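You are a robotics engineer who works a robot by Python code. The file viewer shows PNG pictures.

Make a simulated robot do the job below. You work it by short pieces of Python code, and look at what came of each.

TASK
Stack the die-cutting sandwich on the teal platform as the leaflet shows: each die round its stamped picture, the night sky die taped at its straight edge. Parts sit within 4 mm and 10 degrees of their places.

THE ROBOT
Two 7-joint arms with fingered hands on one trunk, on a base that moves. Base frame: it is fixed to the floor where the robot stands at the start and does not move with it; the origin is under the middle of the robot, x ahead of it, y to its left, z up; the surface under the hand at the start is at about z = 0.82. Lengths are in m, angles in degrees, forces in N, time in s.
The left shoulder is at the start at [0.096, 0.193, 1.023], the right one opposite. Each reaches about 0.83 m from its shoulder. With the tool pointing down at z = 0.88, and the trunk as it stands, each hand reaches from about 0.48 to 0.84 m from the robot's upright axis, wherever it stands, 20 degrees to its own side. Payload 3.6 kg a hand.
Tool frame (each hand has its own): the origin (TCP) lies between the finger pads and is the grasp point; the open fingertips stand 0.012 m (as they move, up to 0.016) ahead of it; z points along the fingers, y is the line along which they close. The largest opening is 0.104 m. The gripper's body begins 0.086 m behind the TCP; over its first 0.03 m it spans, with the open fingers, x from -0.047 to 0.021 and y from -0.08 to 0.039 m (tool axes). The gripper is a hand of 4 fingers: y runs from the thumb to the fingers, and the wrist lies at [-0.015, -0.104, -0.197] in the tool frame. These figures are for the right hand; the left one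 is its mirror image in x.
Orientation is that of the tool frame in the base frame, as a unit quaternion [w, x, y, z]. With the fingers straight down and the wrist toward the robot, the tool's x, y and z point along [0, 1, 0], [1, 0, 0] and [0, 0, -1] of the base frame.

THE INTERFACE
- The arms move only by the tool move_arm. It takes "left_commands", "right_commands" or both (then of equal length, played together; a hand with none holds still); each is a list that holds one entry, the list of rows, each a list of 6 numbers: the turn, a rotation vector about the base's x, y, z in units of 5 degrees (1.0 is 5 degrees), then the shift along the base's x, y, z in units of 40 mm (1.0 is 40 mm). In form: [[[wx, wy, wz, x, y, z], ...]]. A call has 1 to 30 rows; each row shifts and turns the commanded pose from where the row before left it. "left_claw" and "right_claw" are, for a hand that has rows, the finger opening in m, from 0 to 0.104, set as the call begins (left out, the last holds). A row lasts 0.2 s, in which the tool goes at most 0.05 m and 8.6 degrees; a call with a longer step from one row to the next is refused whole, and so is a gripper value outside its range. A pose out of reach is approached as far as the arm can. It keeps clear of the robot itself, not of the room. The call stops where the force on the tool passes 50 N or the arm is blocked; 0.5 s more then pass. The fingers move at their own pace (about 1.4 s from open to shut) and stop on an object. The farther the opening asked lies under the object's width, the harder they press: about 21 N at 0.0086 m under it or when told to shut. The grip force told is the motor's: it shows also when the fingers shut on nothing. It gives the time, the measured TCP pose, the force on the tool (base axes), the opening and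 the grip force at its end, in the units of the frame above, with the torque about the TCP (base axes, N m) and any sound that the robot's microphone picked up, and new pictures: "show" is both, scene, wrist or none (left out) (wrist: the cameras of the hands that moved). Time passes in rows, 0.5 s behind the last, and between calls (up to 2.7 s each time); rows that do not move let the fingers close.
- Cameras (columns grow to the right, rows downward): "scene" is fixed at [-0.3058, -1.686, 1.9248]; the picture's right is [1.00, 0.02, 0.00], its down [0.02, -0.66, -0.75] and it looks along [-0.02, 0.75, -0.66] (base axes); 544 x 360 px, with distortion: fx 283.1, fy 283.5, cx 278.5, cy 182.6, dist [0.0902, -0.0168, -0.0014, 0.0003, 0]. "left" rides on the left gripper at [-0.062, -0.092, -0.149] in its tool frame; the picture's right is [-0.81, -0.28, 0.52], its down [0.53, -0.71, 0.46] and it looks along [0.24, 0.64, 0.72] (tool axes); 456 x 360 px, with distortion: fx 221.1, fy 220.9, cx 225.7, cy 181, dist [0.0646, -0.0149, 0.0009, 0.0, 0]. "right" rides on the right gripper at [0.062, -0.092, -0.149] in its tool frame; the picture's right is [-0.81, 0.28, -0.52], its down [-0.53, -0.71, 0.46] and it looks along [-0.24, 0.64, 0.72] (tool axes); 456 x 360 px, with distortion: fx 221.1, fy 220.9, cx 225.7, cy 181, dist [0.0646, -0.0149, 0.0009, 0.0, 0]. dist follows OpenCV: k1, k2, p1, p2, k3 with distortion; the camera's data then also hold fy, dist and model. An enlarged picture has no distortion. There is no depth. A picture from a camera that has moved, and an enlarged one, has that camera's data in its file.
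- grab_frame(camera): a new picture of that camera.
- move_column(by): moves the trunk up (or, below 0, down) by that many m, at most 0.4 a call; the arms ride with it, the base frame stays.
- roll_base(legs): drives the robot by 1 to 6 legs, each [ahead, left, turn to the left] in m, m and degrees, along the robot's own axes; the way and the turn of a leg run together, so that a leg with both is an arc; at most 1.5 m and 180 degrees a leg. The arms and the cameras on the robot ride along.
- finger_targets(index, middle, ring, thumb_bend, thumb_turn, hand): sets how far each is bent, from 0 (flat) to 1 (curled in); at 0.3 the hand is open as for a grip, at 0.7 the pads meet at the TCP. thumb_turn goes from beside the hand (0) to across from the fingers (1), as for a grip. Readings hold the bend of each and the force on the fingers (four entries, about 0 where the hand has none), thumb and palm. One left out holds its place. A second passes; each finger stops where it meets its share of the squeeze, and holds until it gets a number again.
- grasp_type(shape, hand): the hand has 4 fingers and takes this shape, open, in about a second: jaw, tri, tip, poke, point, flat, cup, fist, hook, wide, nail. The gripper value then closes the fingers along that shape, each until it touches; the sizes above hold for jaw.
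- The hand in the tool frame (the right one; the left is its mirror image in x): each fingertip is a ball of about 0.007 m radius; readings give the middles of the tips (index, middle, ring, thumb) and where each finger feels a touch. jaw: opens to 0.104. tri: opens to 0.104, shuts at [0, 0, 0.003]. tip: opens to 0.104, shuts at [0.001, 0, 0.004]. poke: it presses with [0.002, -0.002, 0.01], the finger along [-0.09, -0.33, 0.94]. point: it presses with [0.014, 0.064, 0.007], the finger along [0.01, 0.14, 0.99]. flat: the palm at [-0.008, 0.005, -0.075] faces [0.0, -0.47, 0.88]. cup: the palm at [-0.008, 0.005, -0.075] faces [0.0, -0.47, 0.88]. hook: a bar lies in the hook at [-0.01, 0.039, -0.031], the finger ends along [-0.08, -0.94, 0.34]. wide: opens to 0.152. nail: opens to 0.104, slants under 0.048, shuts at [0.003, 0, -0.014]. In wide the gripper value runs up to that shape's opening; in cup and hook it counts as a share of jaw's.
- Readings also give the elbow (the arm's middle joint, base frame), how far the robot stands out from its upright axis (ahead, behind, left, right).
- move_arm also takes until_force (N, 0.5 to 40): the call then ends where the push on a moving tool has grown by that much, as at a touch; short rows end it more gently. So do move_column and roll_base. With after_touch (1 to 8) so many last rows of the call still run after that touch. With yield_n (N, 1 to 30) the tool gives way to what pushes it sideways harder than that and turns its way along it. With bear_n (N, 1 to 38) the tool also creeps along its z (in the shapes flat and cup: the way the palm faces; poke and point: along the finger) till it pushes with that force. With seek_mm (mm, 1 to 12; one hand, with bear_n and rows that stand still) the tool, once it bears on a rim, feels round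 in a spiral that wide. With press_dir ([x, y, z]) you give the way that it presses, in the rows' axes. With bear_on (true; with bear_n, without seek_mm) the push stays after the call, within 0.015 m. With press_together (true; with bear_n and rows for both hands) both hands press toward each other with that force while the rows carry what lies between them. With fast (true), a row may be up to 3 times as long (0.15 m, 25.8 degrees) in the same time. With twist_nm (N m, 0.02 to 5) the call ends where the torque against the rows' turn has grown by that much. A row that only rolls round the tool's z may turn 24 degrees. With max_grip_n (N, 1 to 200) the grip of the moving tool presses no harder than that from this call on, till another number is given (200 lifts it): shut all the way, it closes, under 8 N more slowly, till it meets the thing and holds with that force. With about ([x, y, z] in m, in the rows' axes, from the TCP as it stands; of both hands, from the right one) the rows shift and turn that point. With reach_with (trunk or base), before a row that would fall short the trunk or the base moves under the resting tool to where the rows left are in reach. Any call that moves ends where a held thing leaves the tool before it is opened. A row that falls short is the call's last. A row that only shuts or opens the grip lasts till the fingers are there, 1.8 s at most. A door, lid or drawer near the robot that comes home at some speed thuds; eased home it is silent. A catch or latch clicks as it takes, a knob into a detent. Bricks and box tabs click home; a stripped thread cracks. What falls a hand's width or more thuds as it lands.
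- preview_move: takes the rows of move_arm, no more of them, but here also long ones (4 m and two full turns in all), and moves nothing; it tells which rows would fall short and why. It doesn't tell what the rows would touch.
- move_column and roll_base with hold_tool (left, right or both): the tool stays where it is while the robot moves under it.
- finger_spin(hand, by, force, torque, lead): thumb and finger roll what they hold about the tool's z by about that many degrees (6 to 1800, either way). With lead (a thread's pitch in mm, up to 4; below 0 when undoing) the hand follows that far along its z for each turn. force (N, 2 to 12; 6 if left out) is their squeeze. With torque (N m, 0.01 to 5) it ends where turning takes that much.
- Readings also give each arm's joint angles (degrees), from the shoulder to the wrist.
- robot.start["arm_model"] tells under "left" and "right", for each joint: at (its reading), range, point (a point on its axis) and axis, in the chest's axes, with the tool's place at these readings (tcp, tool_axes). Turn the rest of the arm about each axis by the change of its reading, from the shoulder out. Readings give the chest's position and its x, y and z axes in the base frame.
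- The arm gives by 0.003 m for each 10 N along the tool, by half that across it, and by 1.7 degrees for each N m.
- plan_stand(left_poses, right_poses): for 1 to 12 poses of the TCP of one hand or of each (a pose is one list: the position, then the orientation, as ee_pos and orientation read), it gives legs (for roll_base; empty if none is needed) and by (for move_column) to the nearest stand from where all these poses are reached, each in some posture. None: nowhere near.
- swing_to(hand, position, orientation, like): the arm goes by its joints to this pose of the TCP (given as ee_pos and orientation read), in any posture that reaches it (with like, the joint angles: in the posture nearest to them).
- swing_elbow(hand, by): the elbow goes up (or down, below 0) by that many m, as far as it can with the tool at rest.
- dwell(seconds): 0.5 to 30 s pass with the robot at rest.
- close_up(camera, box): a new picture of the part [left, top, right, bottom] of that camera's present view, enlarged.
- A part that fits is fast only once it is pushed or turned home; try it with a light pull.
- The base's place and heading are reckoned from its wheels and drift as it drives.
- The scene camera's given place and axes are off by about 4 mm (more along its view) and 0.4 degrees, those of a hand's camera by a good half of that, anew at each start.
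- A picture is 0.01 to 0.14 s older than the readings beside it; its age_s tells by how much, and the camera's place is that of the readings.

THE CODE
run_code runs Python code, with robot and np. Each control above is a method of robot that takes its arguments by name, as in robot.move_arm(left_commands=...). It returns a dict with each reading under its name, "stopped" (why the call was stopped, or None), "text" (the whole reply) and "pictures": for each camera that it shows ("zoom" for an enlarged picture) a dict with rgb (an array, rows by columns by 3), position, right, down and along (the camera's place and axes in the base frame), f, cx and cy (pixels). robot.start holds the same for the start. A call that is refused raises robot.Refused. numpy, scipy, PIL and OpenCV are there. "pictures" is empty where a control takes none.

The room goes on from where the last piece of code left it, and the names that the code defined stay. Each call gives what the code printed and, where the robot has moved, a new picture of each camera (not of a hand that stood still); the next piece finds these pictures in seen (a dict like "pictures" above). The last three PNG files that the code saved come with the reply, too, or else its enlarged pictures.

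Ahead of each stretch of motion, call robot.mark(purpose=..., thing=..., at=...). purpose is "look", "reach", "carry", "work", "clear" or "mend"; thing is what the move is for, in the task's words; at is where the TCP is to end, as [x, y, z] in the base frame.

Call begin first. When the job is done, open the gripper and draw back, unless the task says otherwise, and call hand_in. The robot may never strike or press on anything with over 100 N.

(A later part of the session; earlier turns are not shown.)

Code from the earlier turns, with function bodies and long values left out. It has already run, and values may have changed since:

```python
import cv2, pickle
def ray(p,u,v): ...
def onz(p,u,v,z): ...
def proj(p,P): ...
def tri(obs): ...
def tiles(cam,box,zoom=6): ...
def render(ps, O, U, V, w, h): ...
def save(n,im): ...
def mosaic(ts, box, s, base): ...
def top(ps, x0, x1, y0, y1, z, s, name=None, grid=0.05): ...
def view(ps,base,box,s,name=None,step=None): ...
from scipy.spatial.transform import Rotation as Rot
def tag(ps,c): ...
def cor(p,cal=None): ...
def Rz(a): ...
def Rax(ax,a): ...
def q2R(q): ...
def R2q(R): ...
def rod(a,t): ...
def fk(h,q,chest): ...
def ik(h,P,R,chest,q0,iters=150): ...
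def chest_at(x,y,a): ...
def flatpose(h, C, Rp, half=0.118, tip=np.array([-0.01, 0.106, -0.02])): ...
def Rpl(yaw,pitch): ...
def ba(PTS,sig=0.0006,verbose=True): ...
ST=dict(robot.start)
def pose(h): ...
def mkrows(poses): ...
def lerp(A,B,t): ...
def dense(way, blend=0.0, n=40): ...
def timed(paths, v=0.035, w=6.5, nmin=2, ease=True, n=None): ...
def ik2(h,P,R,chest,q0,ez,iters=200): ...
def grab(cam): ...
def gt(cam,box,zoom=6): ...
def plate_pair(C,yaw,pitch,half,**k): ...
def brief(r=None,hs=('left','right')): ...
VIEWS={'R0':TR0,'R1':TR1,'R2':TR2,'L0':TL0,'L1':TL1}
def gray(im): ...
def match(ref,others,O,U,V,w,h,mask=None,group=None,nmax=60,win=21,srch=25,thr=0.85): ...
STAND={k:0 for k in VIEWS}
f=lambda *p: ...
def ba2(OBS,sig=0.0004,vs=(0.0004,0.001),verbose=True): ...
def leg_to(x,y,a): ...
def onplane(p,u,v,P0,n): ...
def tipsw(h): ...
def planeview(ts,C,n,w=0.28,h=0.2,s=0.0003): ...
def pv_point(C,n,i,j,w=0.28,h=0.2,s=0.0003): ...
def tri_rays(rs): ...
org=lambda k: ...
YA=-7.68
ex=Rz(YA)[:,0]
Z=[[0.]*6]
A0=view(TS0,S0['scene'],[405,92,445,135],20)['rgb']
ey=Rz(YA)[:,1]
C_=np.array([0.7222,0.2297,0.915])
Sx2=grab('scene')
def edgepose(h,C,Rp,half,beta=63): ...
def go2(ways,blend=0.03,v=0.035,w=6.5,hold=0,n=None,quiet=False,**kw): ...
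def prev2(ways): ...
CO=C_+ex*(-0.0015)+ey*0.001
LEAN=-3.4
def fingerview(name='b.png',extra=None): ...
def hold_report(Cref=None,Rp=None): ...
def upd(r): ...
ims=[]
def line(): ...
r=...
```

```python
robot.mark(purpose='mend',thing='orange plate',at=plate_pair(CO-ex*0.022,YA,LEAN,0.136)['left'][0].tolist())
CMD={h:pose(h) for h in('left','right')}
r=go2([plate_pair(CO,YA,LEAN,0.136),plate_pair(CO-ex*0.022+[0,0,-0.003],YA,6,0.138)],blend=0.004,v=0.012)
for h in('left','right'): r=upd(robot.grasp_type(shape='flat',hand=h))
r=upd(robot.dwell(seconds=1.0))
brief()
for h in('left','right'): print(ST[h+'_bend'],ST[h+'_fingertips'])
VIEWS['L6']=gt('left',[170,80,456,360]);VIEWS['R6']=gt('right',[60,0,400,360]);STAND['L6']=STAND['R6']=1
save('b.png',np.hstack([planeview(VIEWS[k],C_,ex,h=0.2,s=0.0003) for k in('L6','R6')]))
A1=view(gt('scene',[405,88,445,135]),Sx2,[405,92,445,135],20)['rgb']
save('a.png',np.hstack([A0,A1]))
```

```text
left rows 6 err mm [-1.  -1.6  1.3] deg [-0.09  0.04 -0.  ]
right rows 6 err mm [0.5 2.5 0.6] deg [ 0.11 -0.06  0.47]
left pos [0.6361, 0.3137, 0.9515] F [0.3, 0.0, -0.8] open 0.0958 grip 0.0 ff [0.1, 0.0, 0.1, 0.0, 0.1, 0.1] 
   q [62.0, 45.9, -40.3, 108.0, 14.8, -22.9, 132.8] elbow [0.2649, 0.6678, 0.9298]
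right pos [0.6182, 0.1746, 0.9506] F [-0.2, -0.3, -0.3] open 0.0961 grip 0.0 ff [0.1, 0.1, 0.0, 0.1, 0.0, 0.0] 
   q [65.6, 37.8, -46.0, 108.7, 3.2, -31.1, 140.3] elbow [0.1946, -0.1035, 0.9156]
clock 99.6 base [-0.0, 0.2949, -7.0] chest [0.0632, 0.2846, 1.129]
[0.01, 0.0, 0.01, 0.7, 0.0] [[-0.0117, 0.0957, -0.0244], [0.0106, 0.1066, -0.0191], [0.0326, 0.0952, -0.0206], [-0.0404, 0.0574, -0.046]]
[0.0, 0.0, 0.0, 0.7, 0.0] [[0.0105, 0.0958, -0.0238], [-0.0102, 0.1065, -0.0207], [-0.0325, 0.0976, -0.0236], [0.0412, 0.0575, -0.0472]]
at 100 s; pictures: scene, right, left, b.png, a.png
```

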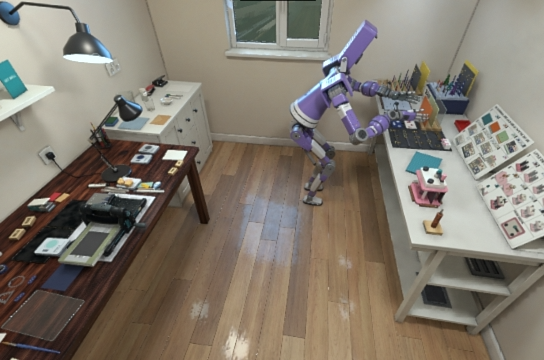

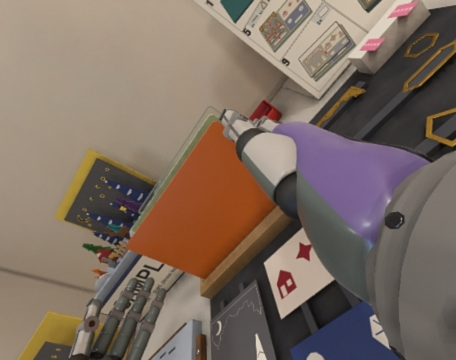

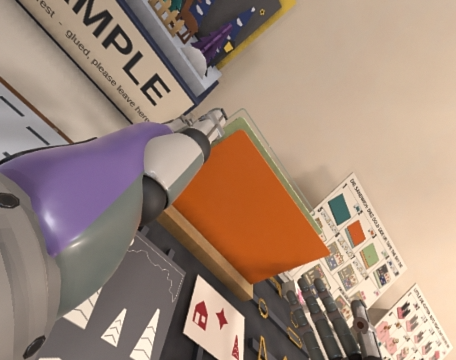

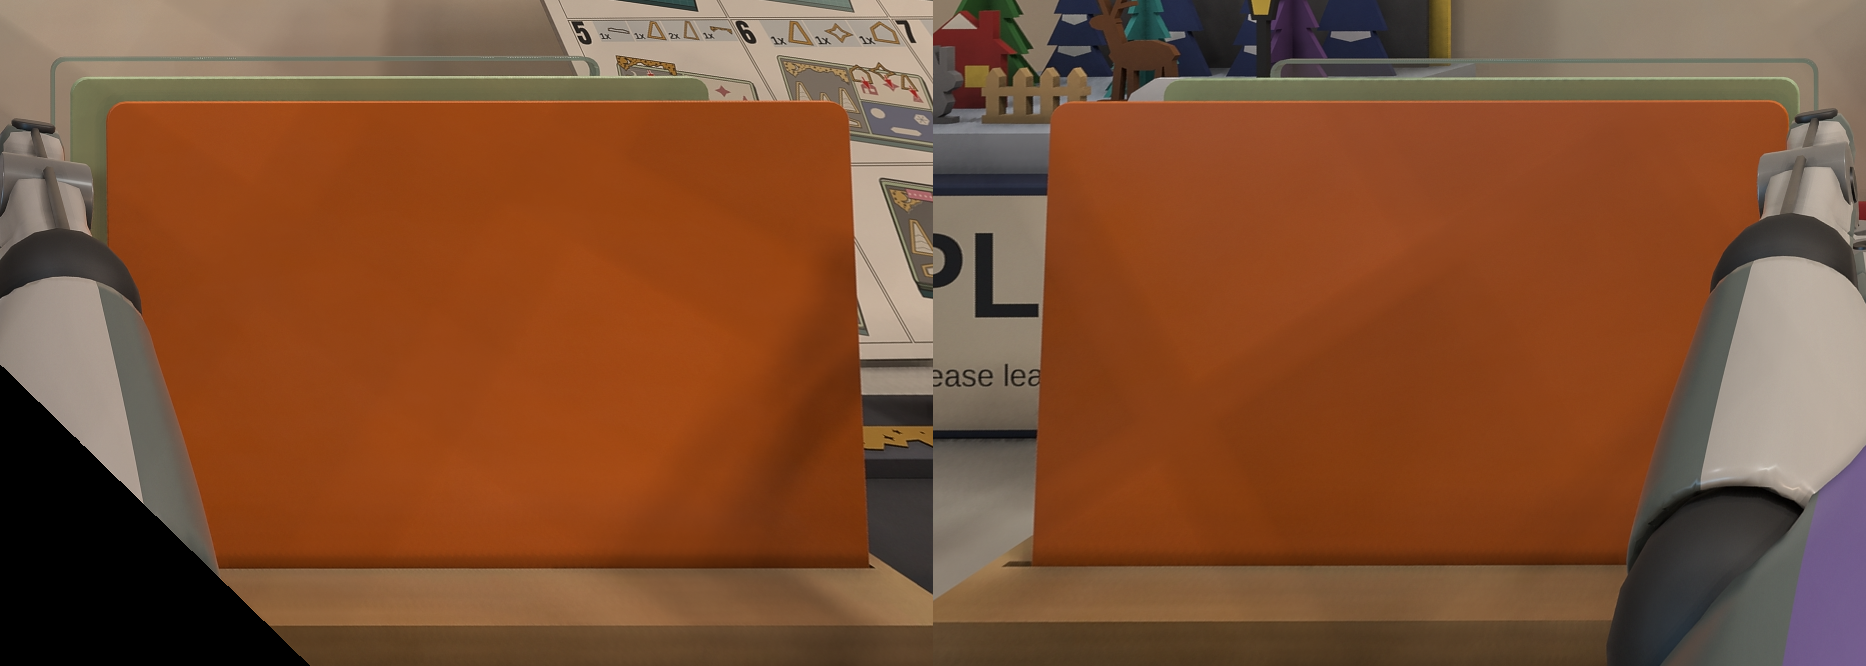

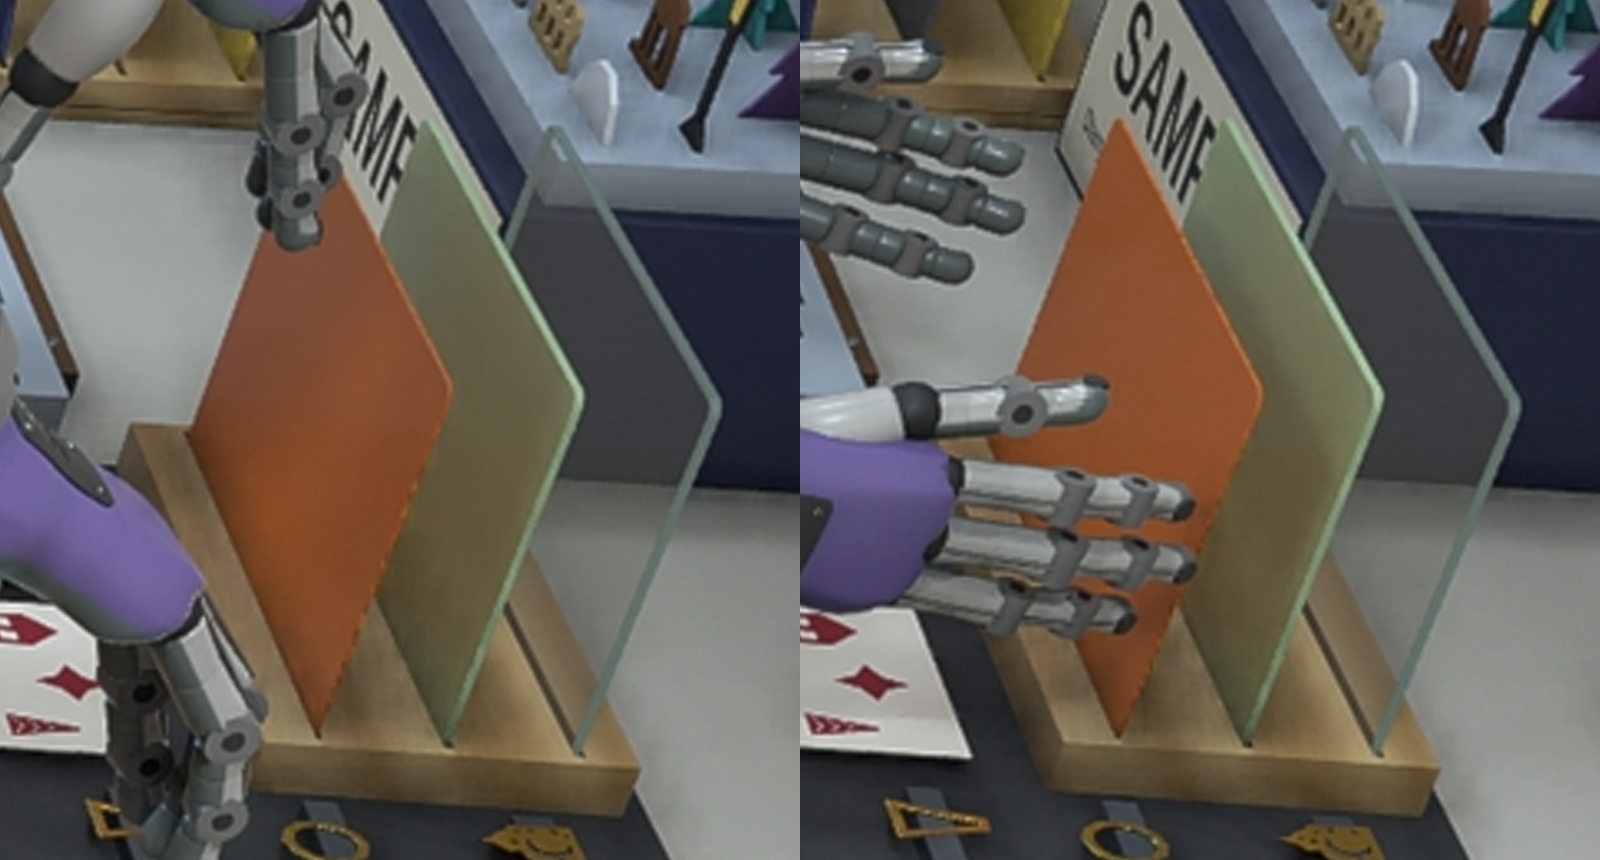

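```python
TLc=tri_rays([(org(k),pv_point(C_,ex,i,j)) for k,i,j in[('L6',106,102),('R6',118,101)]]);TRc_=tri_rays([(org(k),pv_point(C_,ex,i,j)) for k,i,j in[('L6',848,102),('R6',856,101)]])
top_=((TLc[0]+TRc_[0])/2-C_)@Rz(YA)
print(TLc,TRc_,np.linalg.norm(TLc[0]-TRc_[0]),top_)
TI=np.array([0.0112,0.0957,-0.0241]);TM=np.array([-0.0104,0.1065,-0.0198]);TRg=np.array([-0.0325,0.0972,-0.0235])
TAU=15
def edgepose(h,C,Rp,half,beta=63.5,tau=None):
    # C: point of the plate's middle line at the grip, at the depth of the index tips' centres
    tau=TAU if tau is None else tau
    s=1 if h=='left' else -1; m=np.array([-s,1,1.])
    f0=np.array([0,np.sin(np.radians(beta)),np.cos(np.radians(beta))]); a0=np.array([1.,0,0])*m
    t=np.radians(tau); ft=f0*np.cos(t)+a0*np.sin(t); a=a0*np.cos(t)-f0*np.sin(t)
    R=np.stack([Rp[:,0],np.cross(Rp[:,2],Rp[:,0]),Rp[:,2]],1)@np.stack([ft,np.cross(a,ft),a],1).T
    ref=(TI+TM)/2*m; ref=ref+ft*((TI*m-ref)@ft)
    return C+s*half*Rp[:,1]-R@ref,R
LEAN=float(np.degrees(np.arctan2(top_[0],0.143)));zg=0.918
CO=C_+ex*(top_[0]*(zg-0.84)/0.143+0.0008+0.0025)+ey*top_[1];CO[2]=zg;print(LEAN,CO)
pp=plate_pair(CO,YA,LEAN,0.118)
for h,s_ in(('left',-1),('right',1)): print(h,((pp[h][1]@(np.array([TI,TM,TRg])*[s_,1,1]).T).T+pp[h][0]-CO)@Rpl(YA,LEAN))
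ways=[plate_pair(CO-ex*0.002,YA,LEAN,0.134),plate_pair(CO,YA,LEAN,0.1215)]
prev2(ways+[plate_pair(CO,YA,LEAN,0.112),plate_pair(CO+[0,0,0.04],YA,LEAN,0.112),plate_pair(CO-ex*0.06+[0,0,0.05],YA,30,0.112),plate_pair(CO-ex*0.12+[0,0,0.04],YA,60,0.112),plate_pair(CO-ex*0.17+[0,0,0.0],YA,90,0.112),plate_pair(CO-ex*0.17+[0,0,-0.09],YA,90,0.112)]);
```

```text
(array([0.7392, 0.336 , 0.984 ]), array([0.2, 0.2])) (array([0.7084, 0.114 , 0.9842]), array([0.2, 0.2])) 0.2240693012782729 [ 0.0022 -0.0044  0.0691]
0.8845420378111025 [0.7261 0.2247 0.918 ]
left [[-0.      0.1175  0.0119]
 [ 0.0056  0.1185 -0.0119]
 [-0.0098  0.1176 -0.0307]]
right [[-0.     -0.1175  0.0119]
 [ 0.0056 -0.1185 -0.0119]
 [-0.0098 -0.1176 -0.0307]]
every row is in reach
at 100 s; pictures: scene
```

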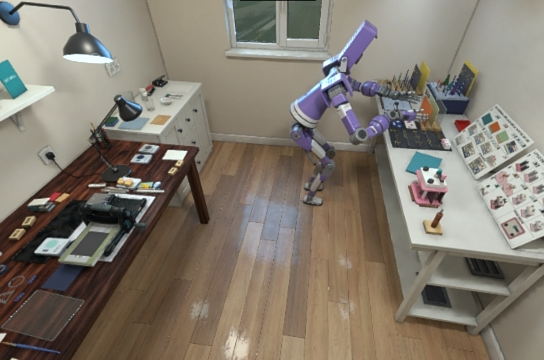

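```python
TAU=18
ways=[plate_pair(CO-ex*0.002,YA,LEAN,0.134),plate_pair(CO,YA,LEAN,0.1205)]
r=prev2(ways+[plate_pair(CO,YA,LEAN,0.112),plate_pair(CO+[0,0,0.04],YA,LEAN,0.112),plate_pair(CO-ex*0.06+[0,0,0.05],YA,30,0.112),plate_pair(CO-ex*0.12+[0,0,0.04],YA,60,0.112),plate_pair(CO-ex*0.17+[0,0,0.0],YA,90,0.112),plate_pair(CO-ex*0.17+[0,0,-0.09],YA,90,0.112)])
assert 'every row' in r['text']
robot.mark(purpose='reach',thing='orange plate',at=ways[-1]['left'][0].tolist())
r=go2(ways,blend=0.006,v=0.012)
for h in('left','right'): print(np.round((tipsw(h)[:3]-CO)@Rpl(YA,LEAN)*1000,1).tolist())
def line():
    s='%.1f '%ST['clock']
    for h in('left','right'):
        tp=np.array(ST[h+'_fingertips'])[[0,1]]*1000; ff=ST[h+'_finger forces']
        s+='| %s y%.1f F%s i(%.1f,%.1f,%.1f) %.1fN m(%.1f,%.1f,%.1f) %.1fN r%.1f '%(h[0],ST[h+'_ee_pos'][1]*1000,ST[h+'_contact_force'],*tp[0],ff[0],*tp[1],ff[1],ff[2])
    print(s)
r=upd(robot.move_arm(left_commands=[Z*9],right_commands=[Z*9],bear_n=6,press_together=True,about=(CO-pose('right')[0]).tolist()));line()
for k in range(5):
    r=upd(robot.dwell(seconds=0.5));line()
```

```text
every row is in reach
left rows 5 err mm [-0.6  1.6  0.4] deg [-0.13  0.17 -0.07]
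right rows 5 err mm [-1.5  2.   0.2] deg [ 0.33 -0.2   0.3 ]
[[-1.5, 122.5, 12.1], [3.8, 121.7, -12.4], [-13.4, 118.0, -29.9]]
[[-1.4, -117.5, 11.3], [2.7, -119.4, -11.8], [-13.4, -118.3, -30.6]]
103.3 | l y286.6 F[-0.1, 6.7, 0.3] i(-11.6,95.3,-23.9) 1.8N m(10.6,106.6,-19.1) 4.1N r0.1 | r y186.7 F[0.3, -6.6, 0.7] i(11.9,97.0,-25.6) 3.9N m(-11.2,106.2,-20.9) 2.0N r0.0 
103.8 | l y284.5 F[0.6, 4.3, 0.7] i(-11.3,96.5,-26.0) 3.6N m(11.5,106.8,-22.3) 0.0N r1.2 | r y189.2 F[-1.3, -4.9, -0.6] i(11.7,96.5,-23.6) 3.0N m(-9.2,105.1,-18.6) 1.6N r0.5 
104.3 | l y284.9 F[0.3, 5.5, 0.2] i(-12.1,97.2,-25.8) 4.3N m(11.4,106.8,-21.1) 1.1N r1.1 | r y189.2 F[-1.0, -6.2, -0.5] i(11.7,96.5,-23.6) 3.2N m(-9.2,105.1,-18.6) 1.3N r0.6 
104.8 | l y285.5 F[1.1, 5.5, 0.5] i(-12.3,96.9,-24.7) 4.8N m(9.3,107.8,-19.8) 0.8N r0.0 | r y189.5 F[-2.0, -5.4, 0.2] i(11.0,96.3,-23.8) 3.2N m(-9.4,106.1,-19.4) 0.9N r1.5 
105.3 | l y286.0 F[1.4, 6.3, 0.4] i(-12.4,95.3,-23.8) 4.1N m(9.3,107.8,-19.8) 1.7N r1.0 | r y188.9 F[-1.8, -5.2, 0.2] i(12.3,95.6,-23.7) 2.6N m(-10.8,106.2,-19.4) 0.6N r2.2 
105.8 | l y285.7 F[1.2, 5.6, 0.1] i(-12.3,94.8,-22.5) 2.5N m(11.1,106.2,-18.8) 3.8N r0.3 | r y189.5 F[-1.4, -4.6, -0.1] i(11.8,96.0,-25.4) 3.7N m(-10.9,107.0,-20.6) 1.1N r2.2
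at 106 s; pictures: scene, right, left
```

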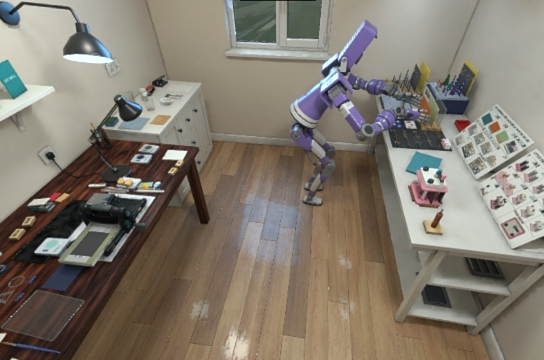

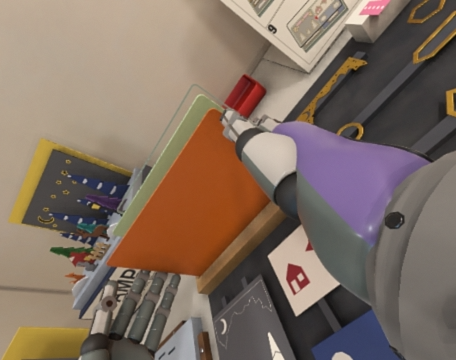

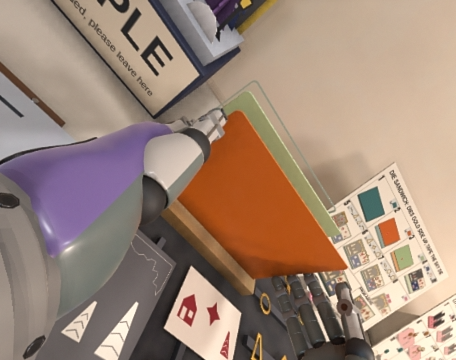

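```python
def touches(Cref,Rp):
    for h in('left','right'):
        P,R=pose(h); tc=ST.get(h+'_touch') or []
        print(h,'tips',np.round((tipsw(h)[:3]-Cref)@Rp*1000,1).tolist(),'touch',[None if t is None else np.round((P+R@np.array(t)-Cref)@Rp*1000,1).tolist() for t in tc])
touches(CO,Rpl(YA,LEAN))
def oppview(name='b.png'):
    ims=[]
    for h,box in(('left',[255,235,355,335]),('right',[95,235,195,335])):
        base=grab(h); ims.append(view(cor(gt(h,[box[0]-8,box[1]-8,box[2]+8,box[3]+8])),cor(base),box,8)['rgb'])
    save(name,np.hstack(ims))
oppview()
A1=view(gt('scene',[405,88,445,135]),Sx2,[405,92,445,135],20)['rgb']
save('a.png',np.hstack([A0,A1]))
```

```text
left tips [[0.2, 115.4, 12.6], [4.2, 117.4, -13.3], [-12.5, 118.0, -29.6]] touch [[-8.6, 112.9, 14.6], [-7.1, 114.1, -9.4], None, None]
right tips [[0.2, -111.5, 12.6], [4.6, -112.1, -12.7], [-12.6, -110.3, -30.7]] touch [[-7.1, -109.7, 14.3], [-6.7, -110.2, -10.2], [-6.9, -109.5, -29.8], None]
at 106 s; pictures: b.png, a.png
```

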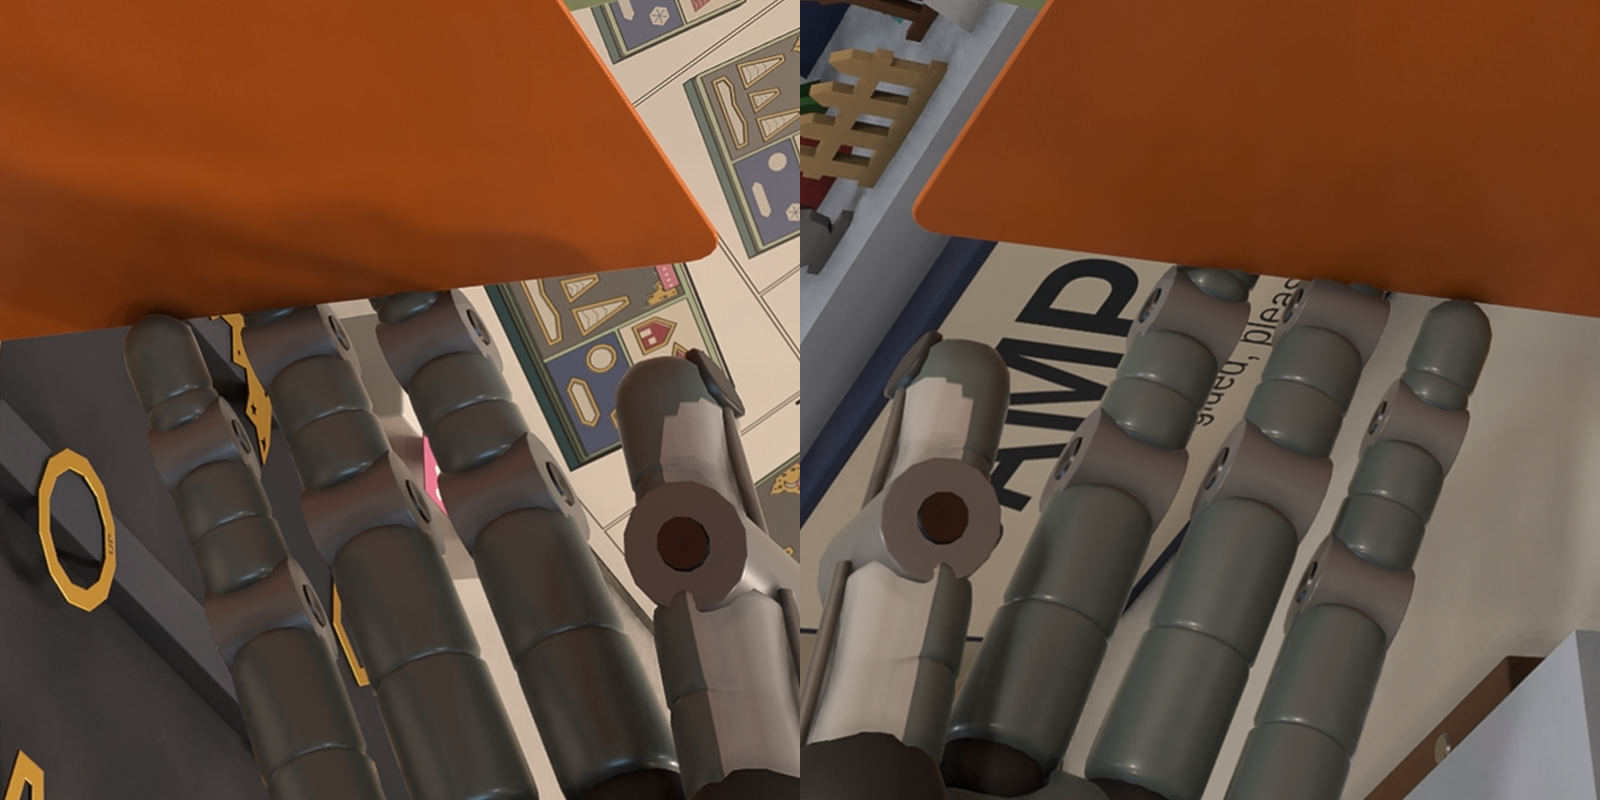

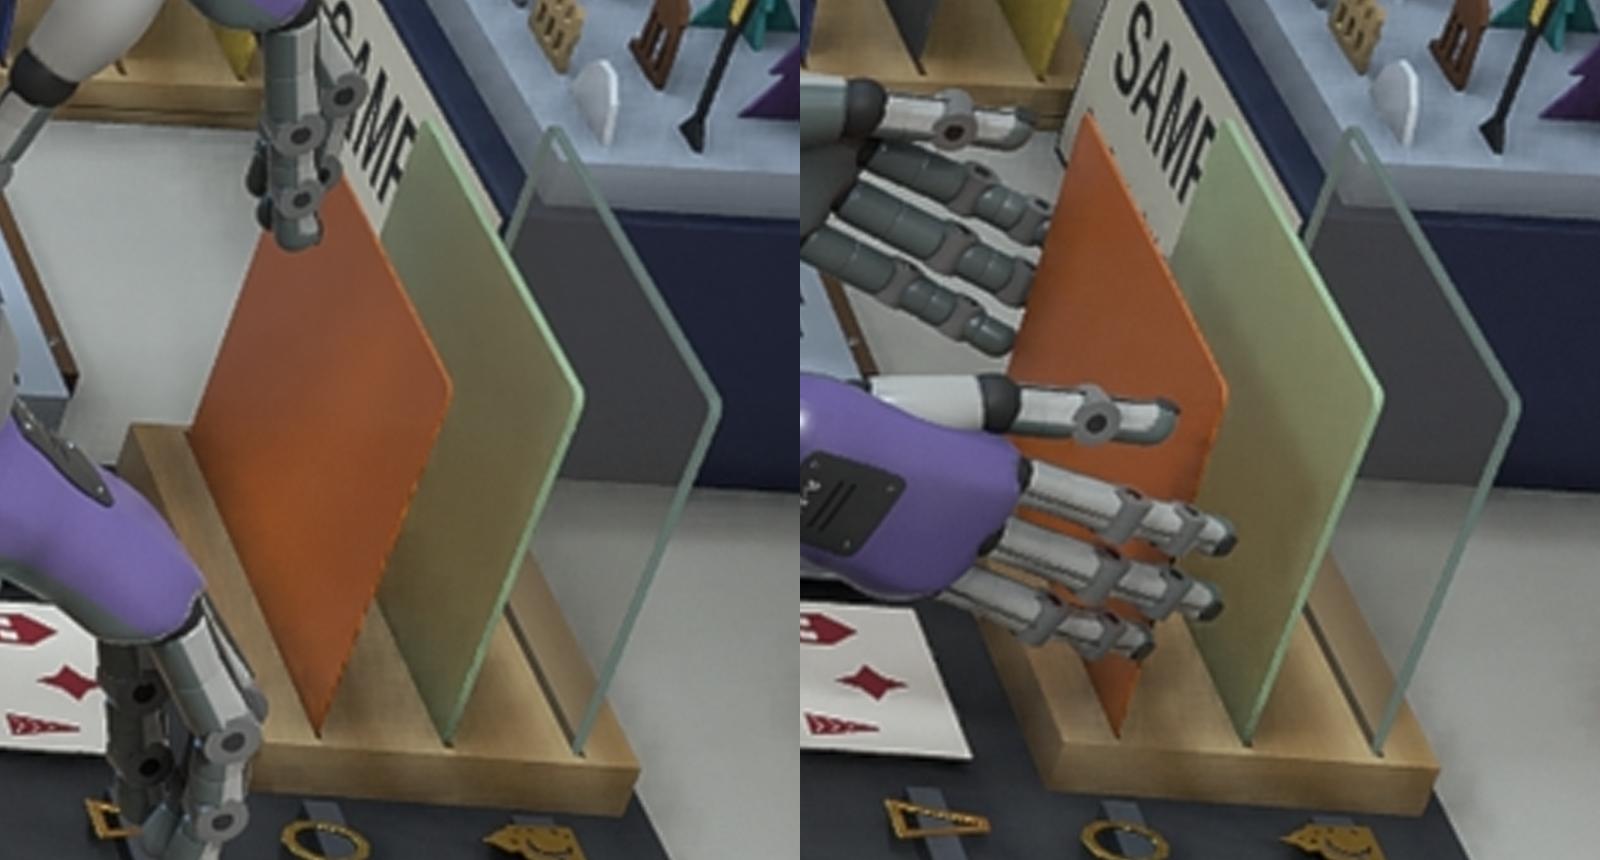

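```python
def carry(Cw,ways,blend=0.03,v=0.03,w=5.0,bear=6,hold=1,**kw):
    # Cw: (point,Rp) riding with the hands now; ways: list of (point,Rp)
    ts=timed([dense([Cw]+ways,blend)],v,w)[0]; rows=mkrows(ts)+[[0.]*6]*hold
    r=upd(robot.move_arm(left_commands=[rows],right_commands=[rows],bear_n=bear,press_together=True,about=(Cw[0]-pose('right')[0]).tolist(),**kw))
    if r['stopped']: print('STOPPED',r['stopped'])
    for k in r:
        if 'short' in k: print(k,r[k])
    print('rows',len(rows)); line(); return r
def gripframe():
    # frame of the two-hand hold from the measured hands: middle of the index/middle tips
    Ps=[];Rs=[]
    for h in('left','right'):
        P,R=pose(h); P0,R0=edgepose(h,np.zeros(3),np.eye(3),0.0); Rp=R@R0.T; Rs.append(Rp); Ps.append(P-Rp@P0)
    return (Ps[0]+Ps[1])/2,Rot.from_matrix(Rs).mean().as_matrix(),np.linalg.norm(Ps[0]-Ps[1])/2,Ps
G=gripframe();print(G[0],Rot.from_matrix(G[1]).as_euler('ZYX',degrees=True),G[2])
robot.mark(purpose='carry',thing='orange plate',at=(pose('left')[0]+[0,0,0.04]).tolist())
r=carry(G[:2],[(G[0]+[0,0,0.04]-ex*0.002,G[1])],v=0.01)
G=gripframe();touches(G[0],G[1]);print(G[0],G[2])
oppview()
A1=view(gt('scene',[395,80,445,135]),Sx2,[400,83,445,135],18)['rgb'];save('a.png',A1)
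```

```text
[0.7266 0.2282 0.9177] [-7.4232  0.8993  0.2803] 0.1142058603327876
rows 7
107.7 | l y285.1 F[0.5, 5.1, -1.3] i(-11.7,94.9,-24.3) 0.2N m(10.9,107.5,-20.9) 4.4N r0.0 | r y188.7 F[-0.9, -3.6, -0.2] i(12.0,95.4,-22.8) 2.9N m(-10.5,106.3,-18.6) 1.8N r0.3 
left tips [[-0.7, 113.4, 12.6], [4.4, 116.1, -12.9], [-11.6, 115.9, -30.9]] touch [None, [-4.4, 113.0, -10.1], None, None]
right tips [[0.7, -112.3, 12.9], [4.8, -113.5, -12.1], [-11.3, -114.1, -30.2]] touch [[-13.8, -113.1, 16.1], [-8.8, -113.5, -8.8], None, None]
[0.7234 0.2273 0.9568] 0.11411778669082608
at 108 s; pictures: scene, right, left, b.png, a.png
```

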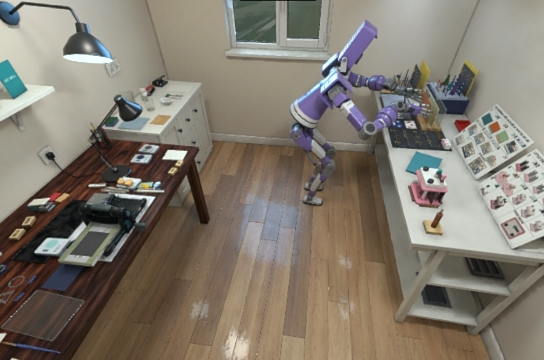

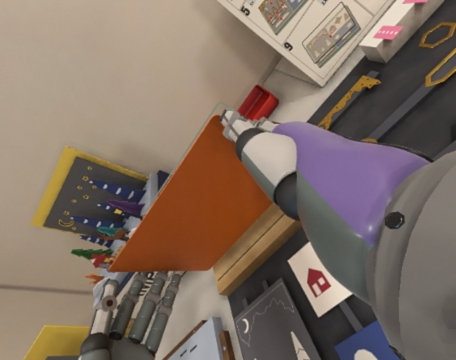

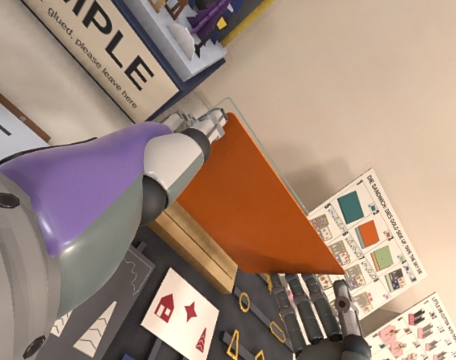

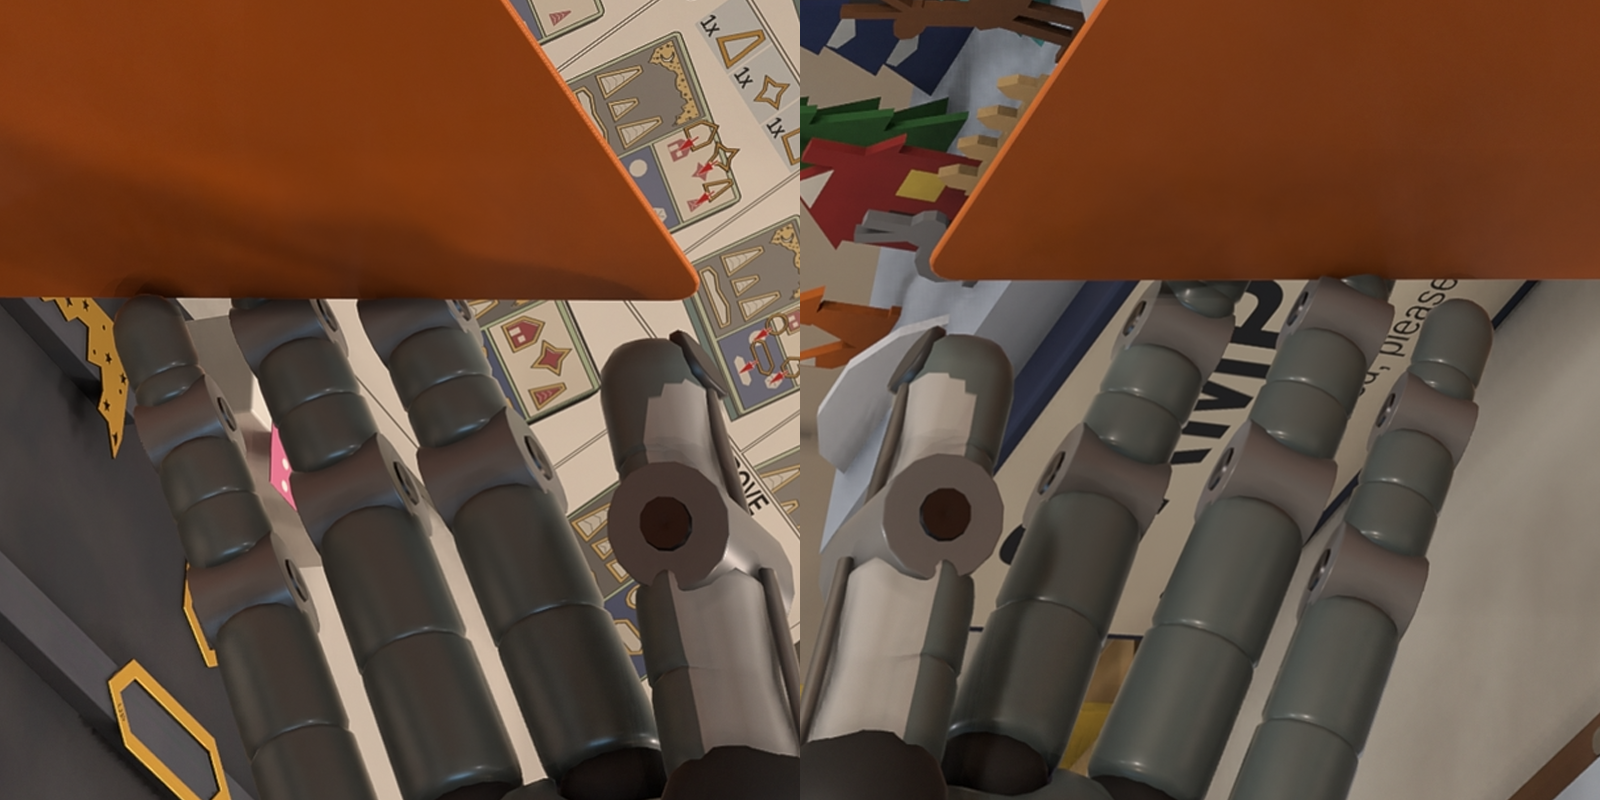

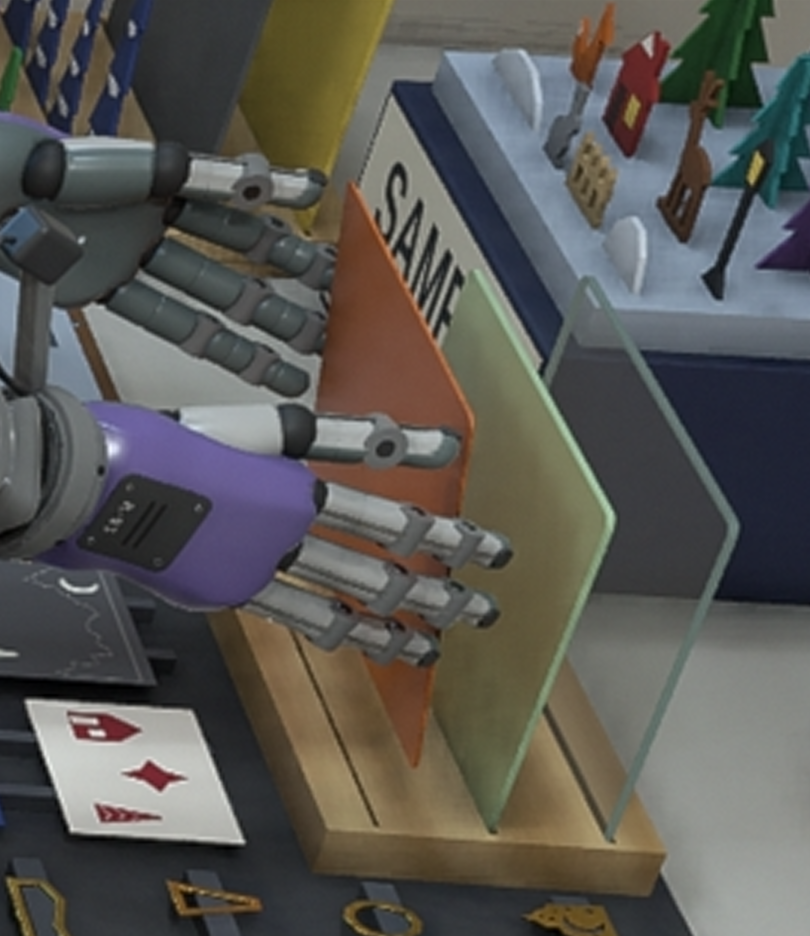

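```python
CMD={h:pose(h) for h in('left','right')}
G=gripframe()
bx,by,bh=ST['robot x, y, heading'];fw=Rz(bh)[:,0]
Cend=np.array([bx,by,0])+fw*0.51;Cend[2]=0.905;print(Cend)
ways=[(G[0]-ex*0.06+[0,0,0.01],Rpl(YA,20)),((G[0]+Cend)/2-ex*0.02+[0,0,0.02],Rpl(YA,58)),(Cend,Rpl(YA,99))]
prev2([plate_pair(c,YA,p,G[2]) for c,p in[(ways[0][0],20),(ways[1][0],58),(Cend,99),(Cend,105),(Cend-[0,0,0.075],105)]])
c=cor(grab('scene'))
q=view(gt('scene',[280,140,400,215]),grab('scene'),[280,135,400,215],9,'a.png')
```

```text
[0.5062 0.2327 0.905 ]
every row is in reach
at 108 s; pictures: scene, a.png
```

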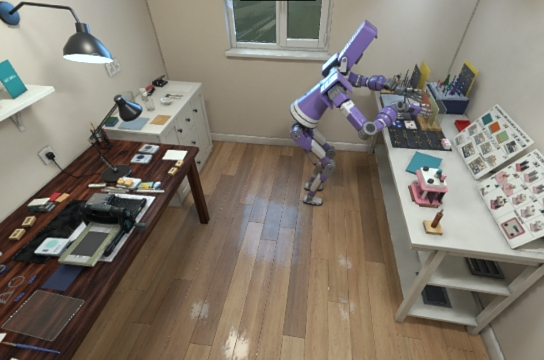

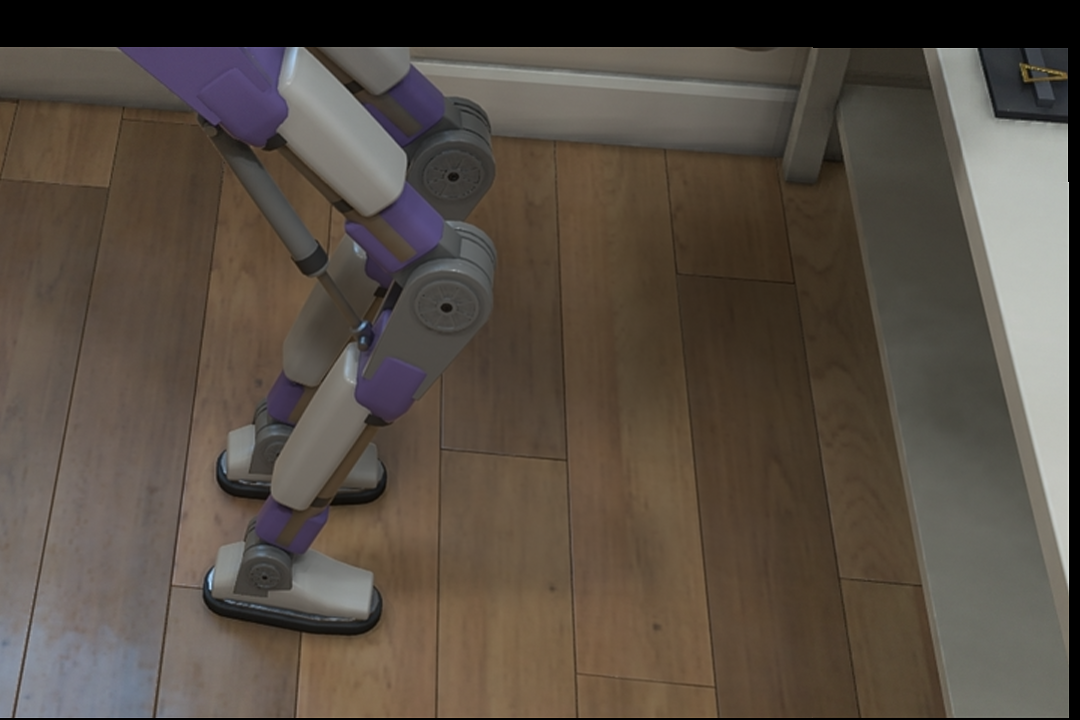

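```python
robot.mark(purpose='carry',thing='orange plate',at=plate_pair(Cend,YA,99,G[2])['left'][0].tolist())
r=carry(G[:2],ways,blend=0.05,v=0.025,w=5.0)
G=gripframe();touches(G[0],G[1]);print(G[0],Rot.from_matrix(G[1]@Rax([0,1,0],-90)).as_euler('ZYX',degrees=True),G[2]);brief()
oppview()
```

```text
rows 23
113.0 | l y275.0 F[0.8, 4.9, -0.7] i(-12.2,95.1,-24.9) 3.2N m(9.9,106.8,-20.5) 2.1N r0.0 | r y180.8 F[-0.9, -5.2, 0.1] i(12.4,95.6,-23.9) 2.0N m(-9.9,105.2,-19.1) 3.5N r0.2 
left tips [[0.2, 112.7, 12.7], [5.4, 114.0, -12.1], [-10.4, 114.5, -31.4]] touch [[-12.4, 114.2, 15.8], [-6.4, 112.8, -10.2], None, None]
right tips [[-0.4, -112.0, 13.8], [2.8, -112.0, -10.7], [-13.8, -114.2, -29.8]] touch [[-16.7, -112.0, 17.9], [-9.8, -112.8, -8.1], None, [-27.9, -112.2, 61.2]]
[0.5053 0.2327 0.9059] [-7.5773  9.0695  0.0862] 0.1127035012480332
left pos [0.5461, 0.275, 0.9748] F [0.8, 4.9, -0.7] open 0.0958 grip 0.1 ff [3.2, 2.1, 0.0, 0.0, 0.0, 0.0] 
   q [105.9, 24.5, -52.6, 66.1, 102.4, -113.2, 143.1] elbow [0.4015, 0.5454, 1.0576]
right pos [0.5357, 0.1808, 0.9758] F [-0.9, -5.2, 0.1] open 0.0961 grip 0.1 ff [2.0, 3.5, 0.2, 0.0, 0.4, 0.0] 
   q [103.5, 22.3, -47.5, 66.3, 98.8, -115.1, 145.2] elbow [0.3293, -0.0411, 1.0436]
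clock 113.0 base [-0.0, 0.2949, -7.0] chest [0.0617, 0.2847, 1.1286]
at 113 s; pictures: scene, right, left, b.png
```

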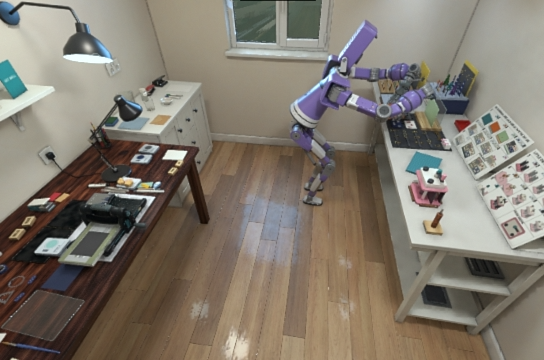

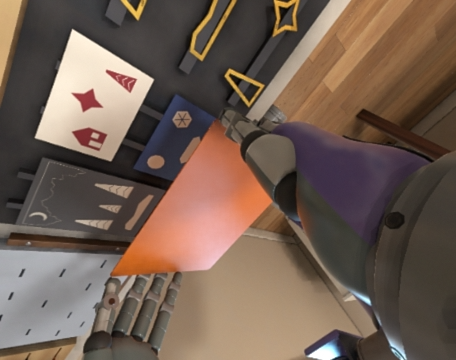

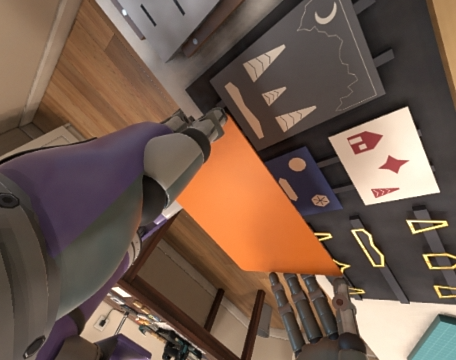

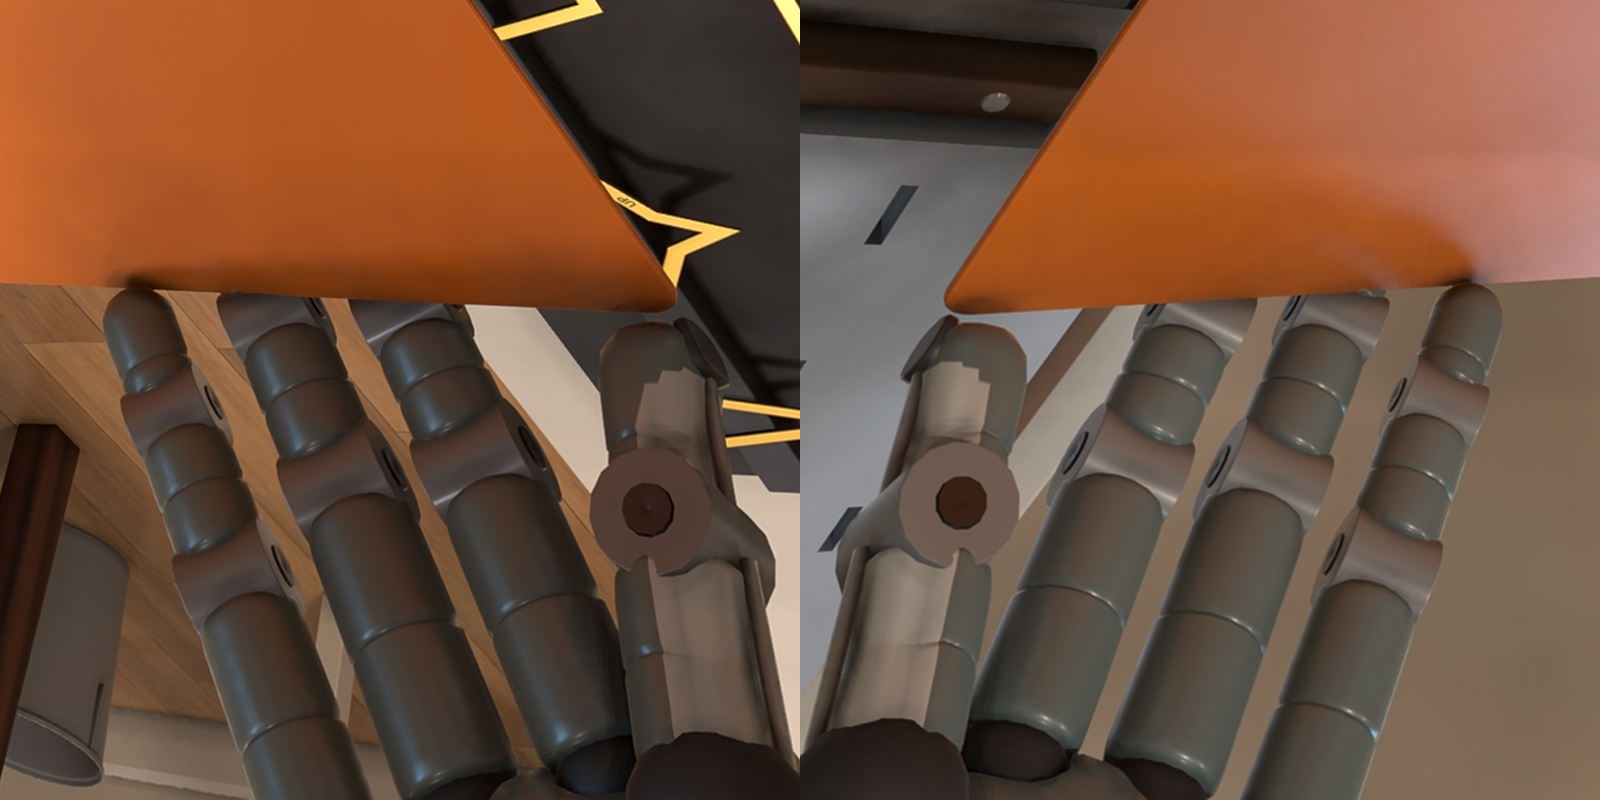

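```python
PC0=np.array([0.5622,-0.2841,0.832])
robot.mark(purpose='carry',thing='orange plate',at=[0.62,-0.27,0.97])
lg=leg_to(0.146,-0.012,-32.2);print(lg)
r=upd(robot.roll_base(legs=[lg])); print(r['stopped']);line()
G=gripframe();touches(G[0],G[1]);print(G[0],Rot.from_matrix(G[1]@Rax([0,1,0],-90)).as_euler('ZYX',degrees=True),G[2]);brief()
```

```text
[0.24243986335603426, -0.24208806284392861, -25.200000000000003]
None
126.0 | l y-263.8 F[3.8, 5.0, -0.7] i(-12.4,96.2,-24.2) 4.4N m(11.3,104.1,-18.8) 1.4N r0.0 | r y-342.4 F[-2.6, -4.5, -0.4] i(12.4,95.6,-23.9) 1.0N m(-9.9,105.2,-19.1) 3.6N r0.8 
left tips [[0.7, 112.3, 13.4], [2.4, 110.9, -12.1], [-13.3, 112.0, -29.8]] touch [[-15.0, 112.5, 17.4], [-7.8, 112.2, -9.5], None, [-26.6, 115.2, 55.6]]
right tips [[0.4, -111.8, 12.9], [3.8, -111.7, -11.6], [-12.5, -112.6, -31.1]] touch [[-17.3, -111.3, 16.3], [-9.2, -113.1, -9.7], [-5.7, -112.8, -28.5], [-28.4, -109.2, 58.5]]
[ 0.5618 -0.2835  0.906 ] [-32.9065   9.0158   0.0153] 0.11244784664155129
left pos [0.618, -0.2638, 0.9752] F [3.8, 5.0, -0.7] open 0.0958 grip 0.2 ff [4.4, 1.4, 0.0, 0.1, 0.9, 0.2] 
   q [105.9, 24.5, -52.6, 65.8, 102.5, -113.3, 143.1] elbow [0.6026, 0.0397, 1.0566]
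right pos [0.5661, -0.3424, 0.9753] F [-2.6, -4.5, -0.4] open 0.0961 grip 0.0 ff [1.0, 3.6, 0.8, 0.1, 1.9, 0.0] 
   q [103.5, 22.4, -47.5, 66.7, 98.6, -115.0, 145.2] elbow [0.2842, -0.4597, 1.0461]
clock 126.0 base [0.1364, -0.013, -32.6] chest [0.1853, -0.0464, 1.1274]
at 126 s; pictures: scene, right, left
```

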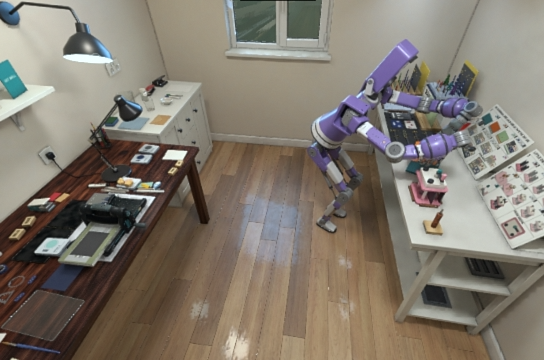

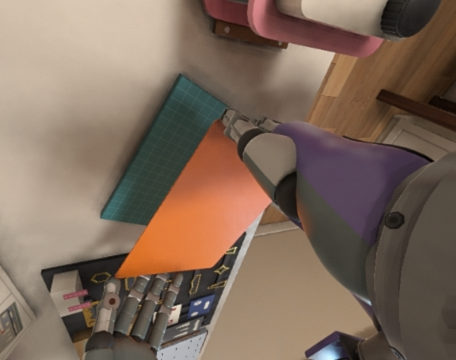

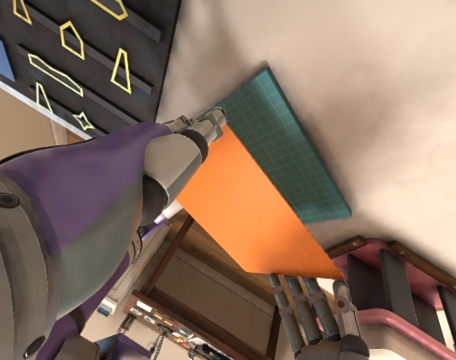

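```python
L7=grab('left');R7=grab('right')
VIEWS['L7']=gt('left',[160,55,456,360],4);VIEWS['R7']=gt('right',[80,0,440,300],4);STAND['L7']=STAND['R7']=2
YB=-32.8
def topv(ts,C,Rp,w,h,s=0.0003,marks=()):
    # Rp columns: ahead, left, up ; image up = ahead, right = -left
    O_=np.asarray(C)+Rp[:,0]*h/2+Rp[:,1]*w/2
    im=render(cor(ts),O_,-Rp[:,1]*s,-Rp[:,0]*s,int(round(w/s)),int(round(h/s))).copy()
    for m in marks:
        pts=np.array([[ (w/2+a)/s,(h/2-b)/s] for a,b in m]); cv2.polylines(im,[np.int32(np.round(pts*8))],True,(0,255,0),1,cv2.LINE_AA,3)
    return im
rect=lambda w,h,cx=0,cy=0:[(cx-w/2,cy-h/2),(cx+w/2,cy-h/2),(cx+w/2,cy+h/2),(cx-w/2,cy+h/2)]
PCb=np.array([0.5666,-0.285,0.832])
a=[topv(VIEWS[k],PCb,Rz(YB),0.27,0.2,marks=[rect(0.225,0.155)]) for k in('L7','R7')]
Rpl_=G[1]@Rax([0,1,0],-15.6); Cpl=G[0]+G[1]@[-0.0105,0,0]+Rpl_[:,2]*(-0.011)
Rflat=np.stack([Rpl_[:,2],Rpl_[:,1],-Rpl_[:,0]],1)
b=[topv(VIEWS[k],Cpl,Rflat,0.27,0.2,marks=[rect(0.224,0.153)]) for k in('L7','R7')]
save('a.png',np.vstack([np.hstack(a),np.hstack(b)]));print(Cpl)
view(gt('scene',[400,105,480,200]),Sx2,[400,110,480,200],12,'b.png');
```

```text
[ 0.554  -0.2784  0.9151]
at 126 s; pictures: a.png, b.png
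```

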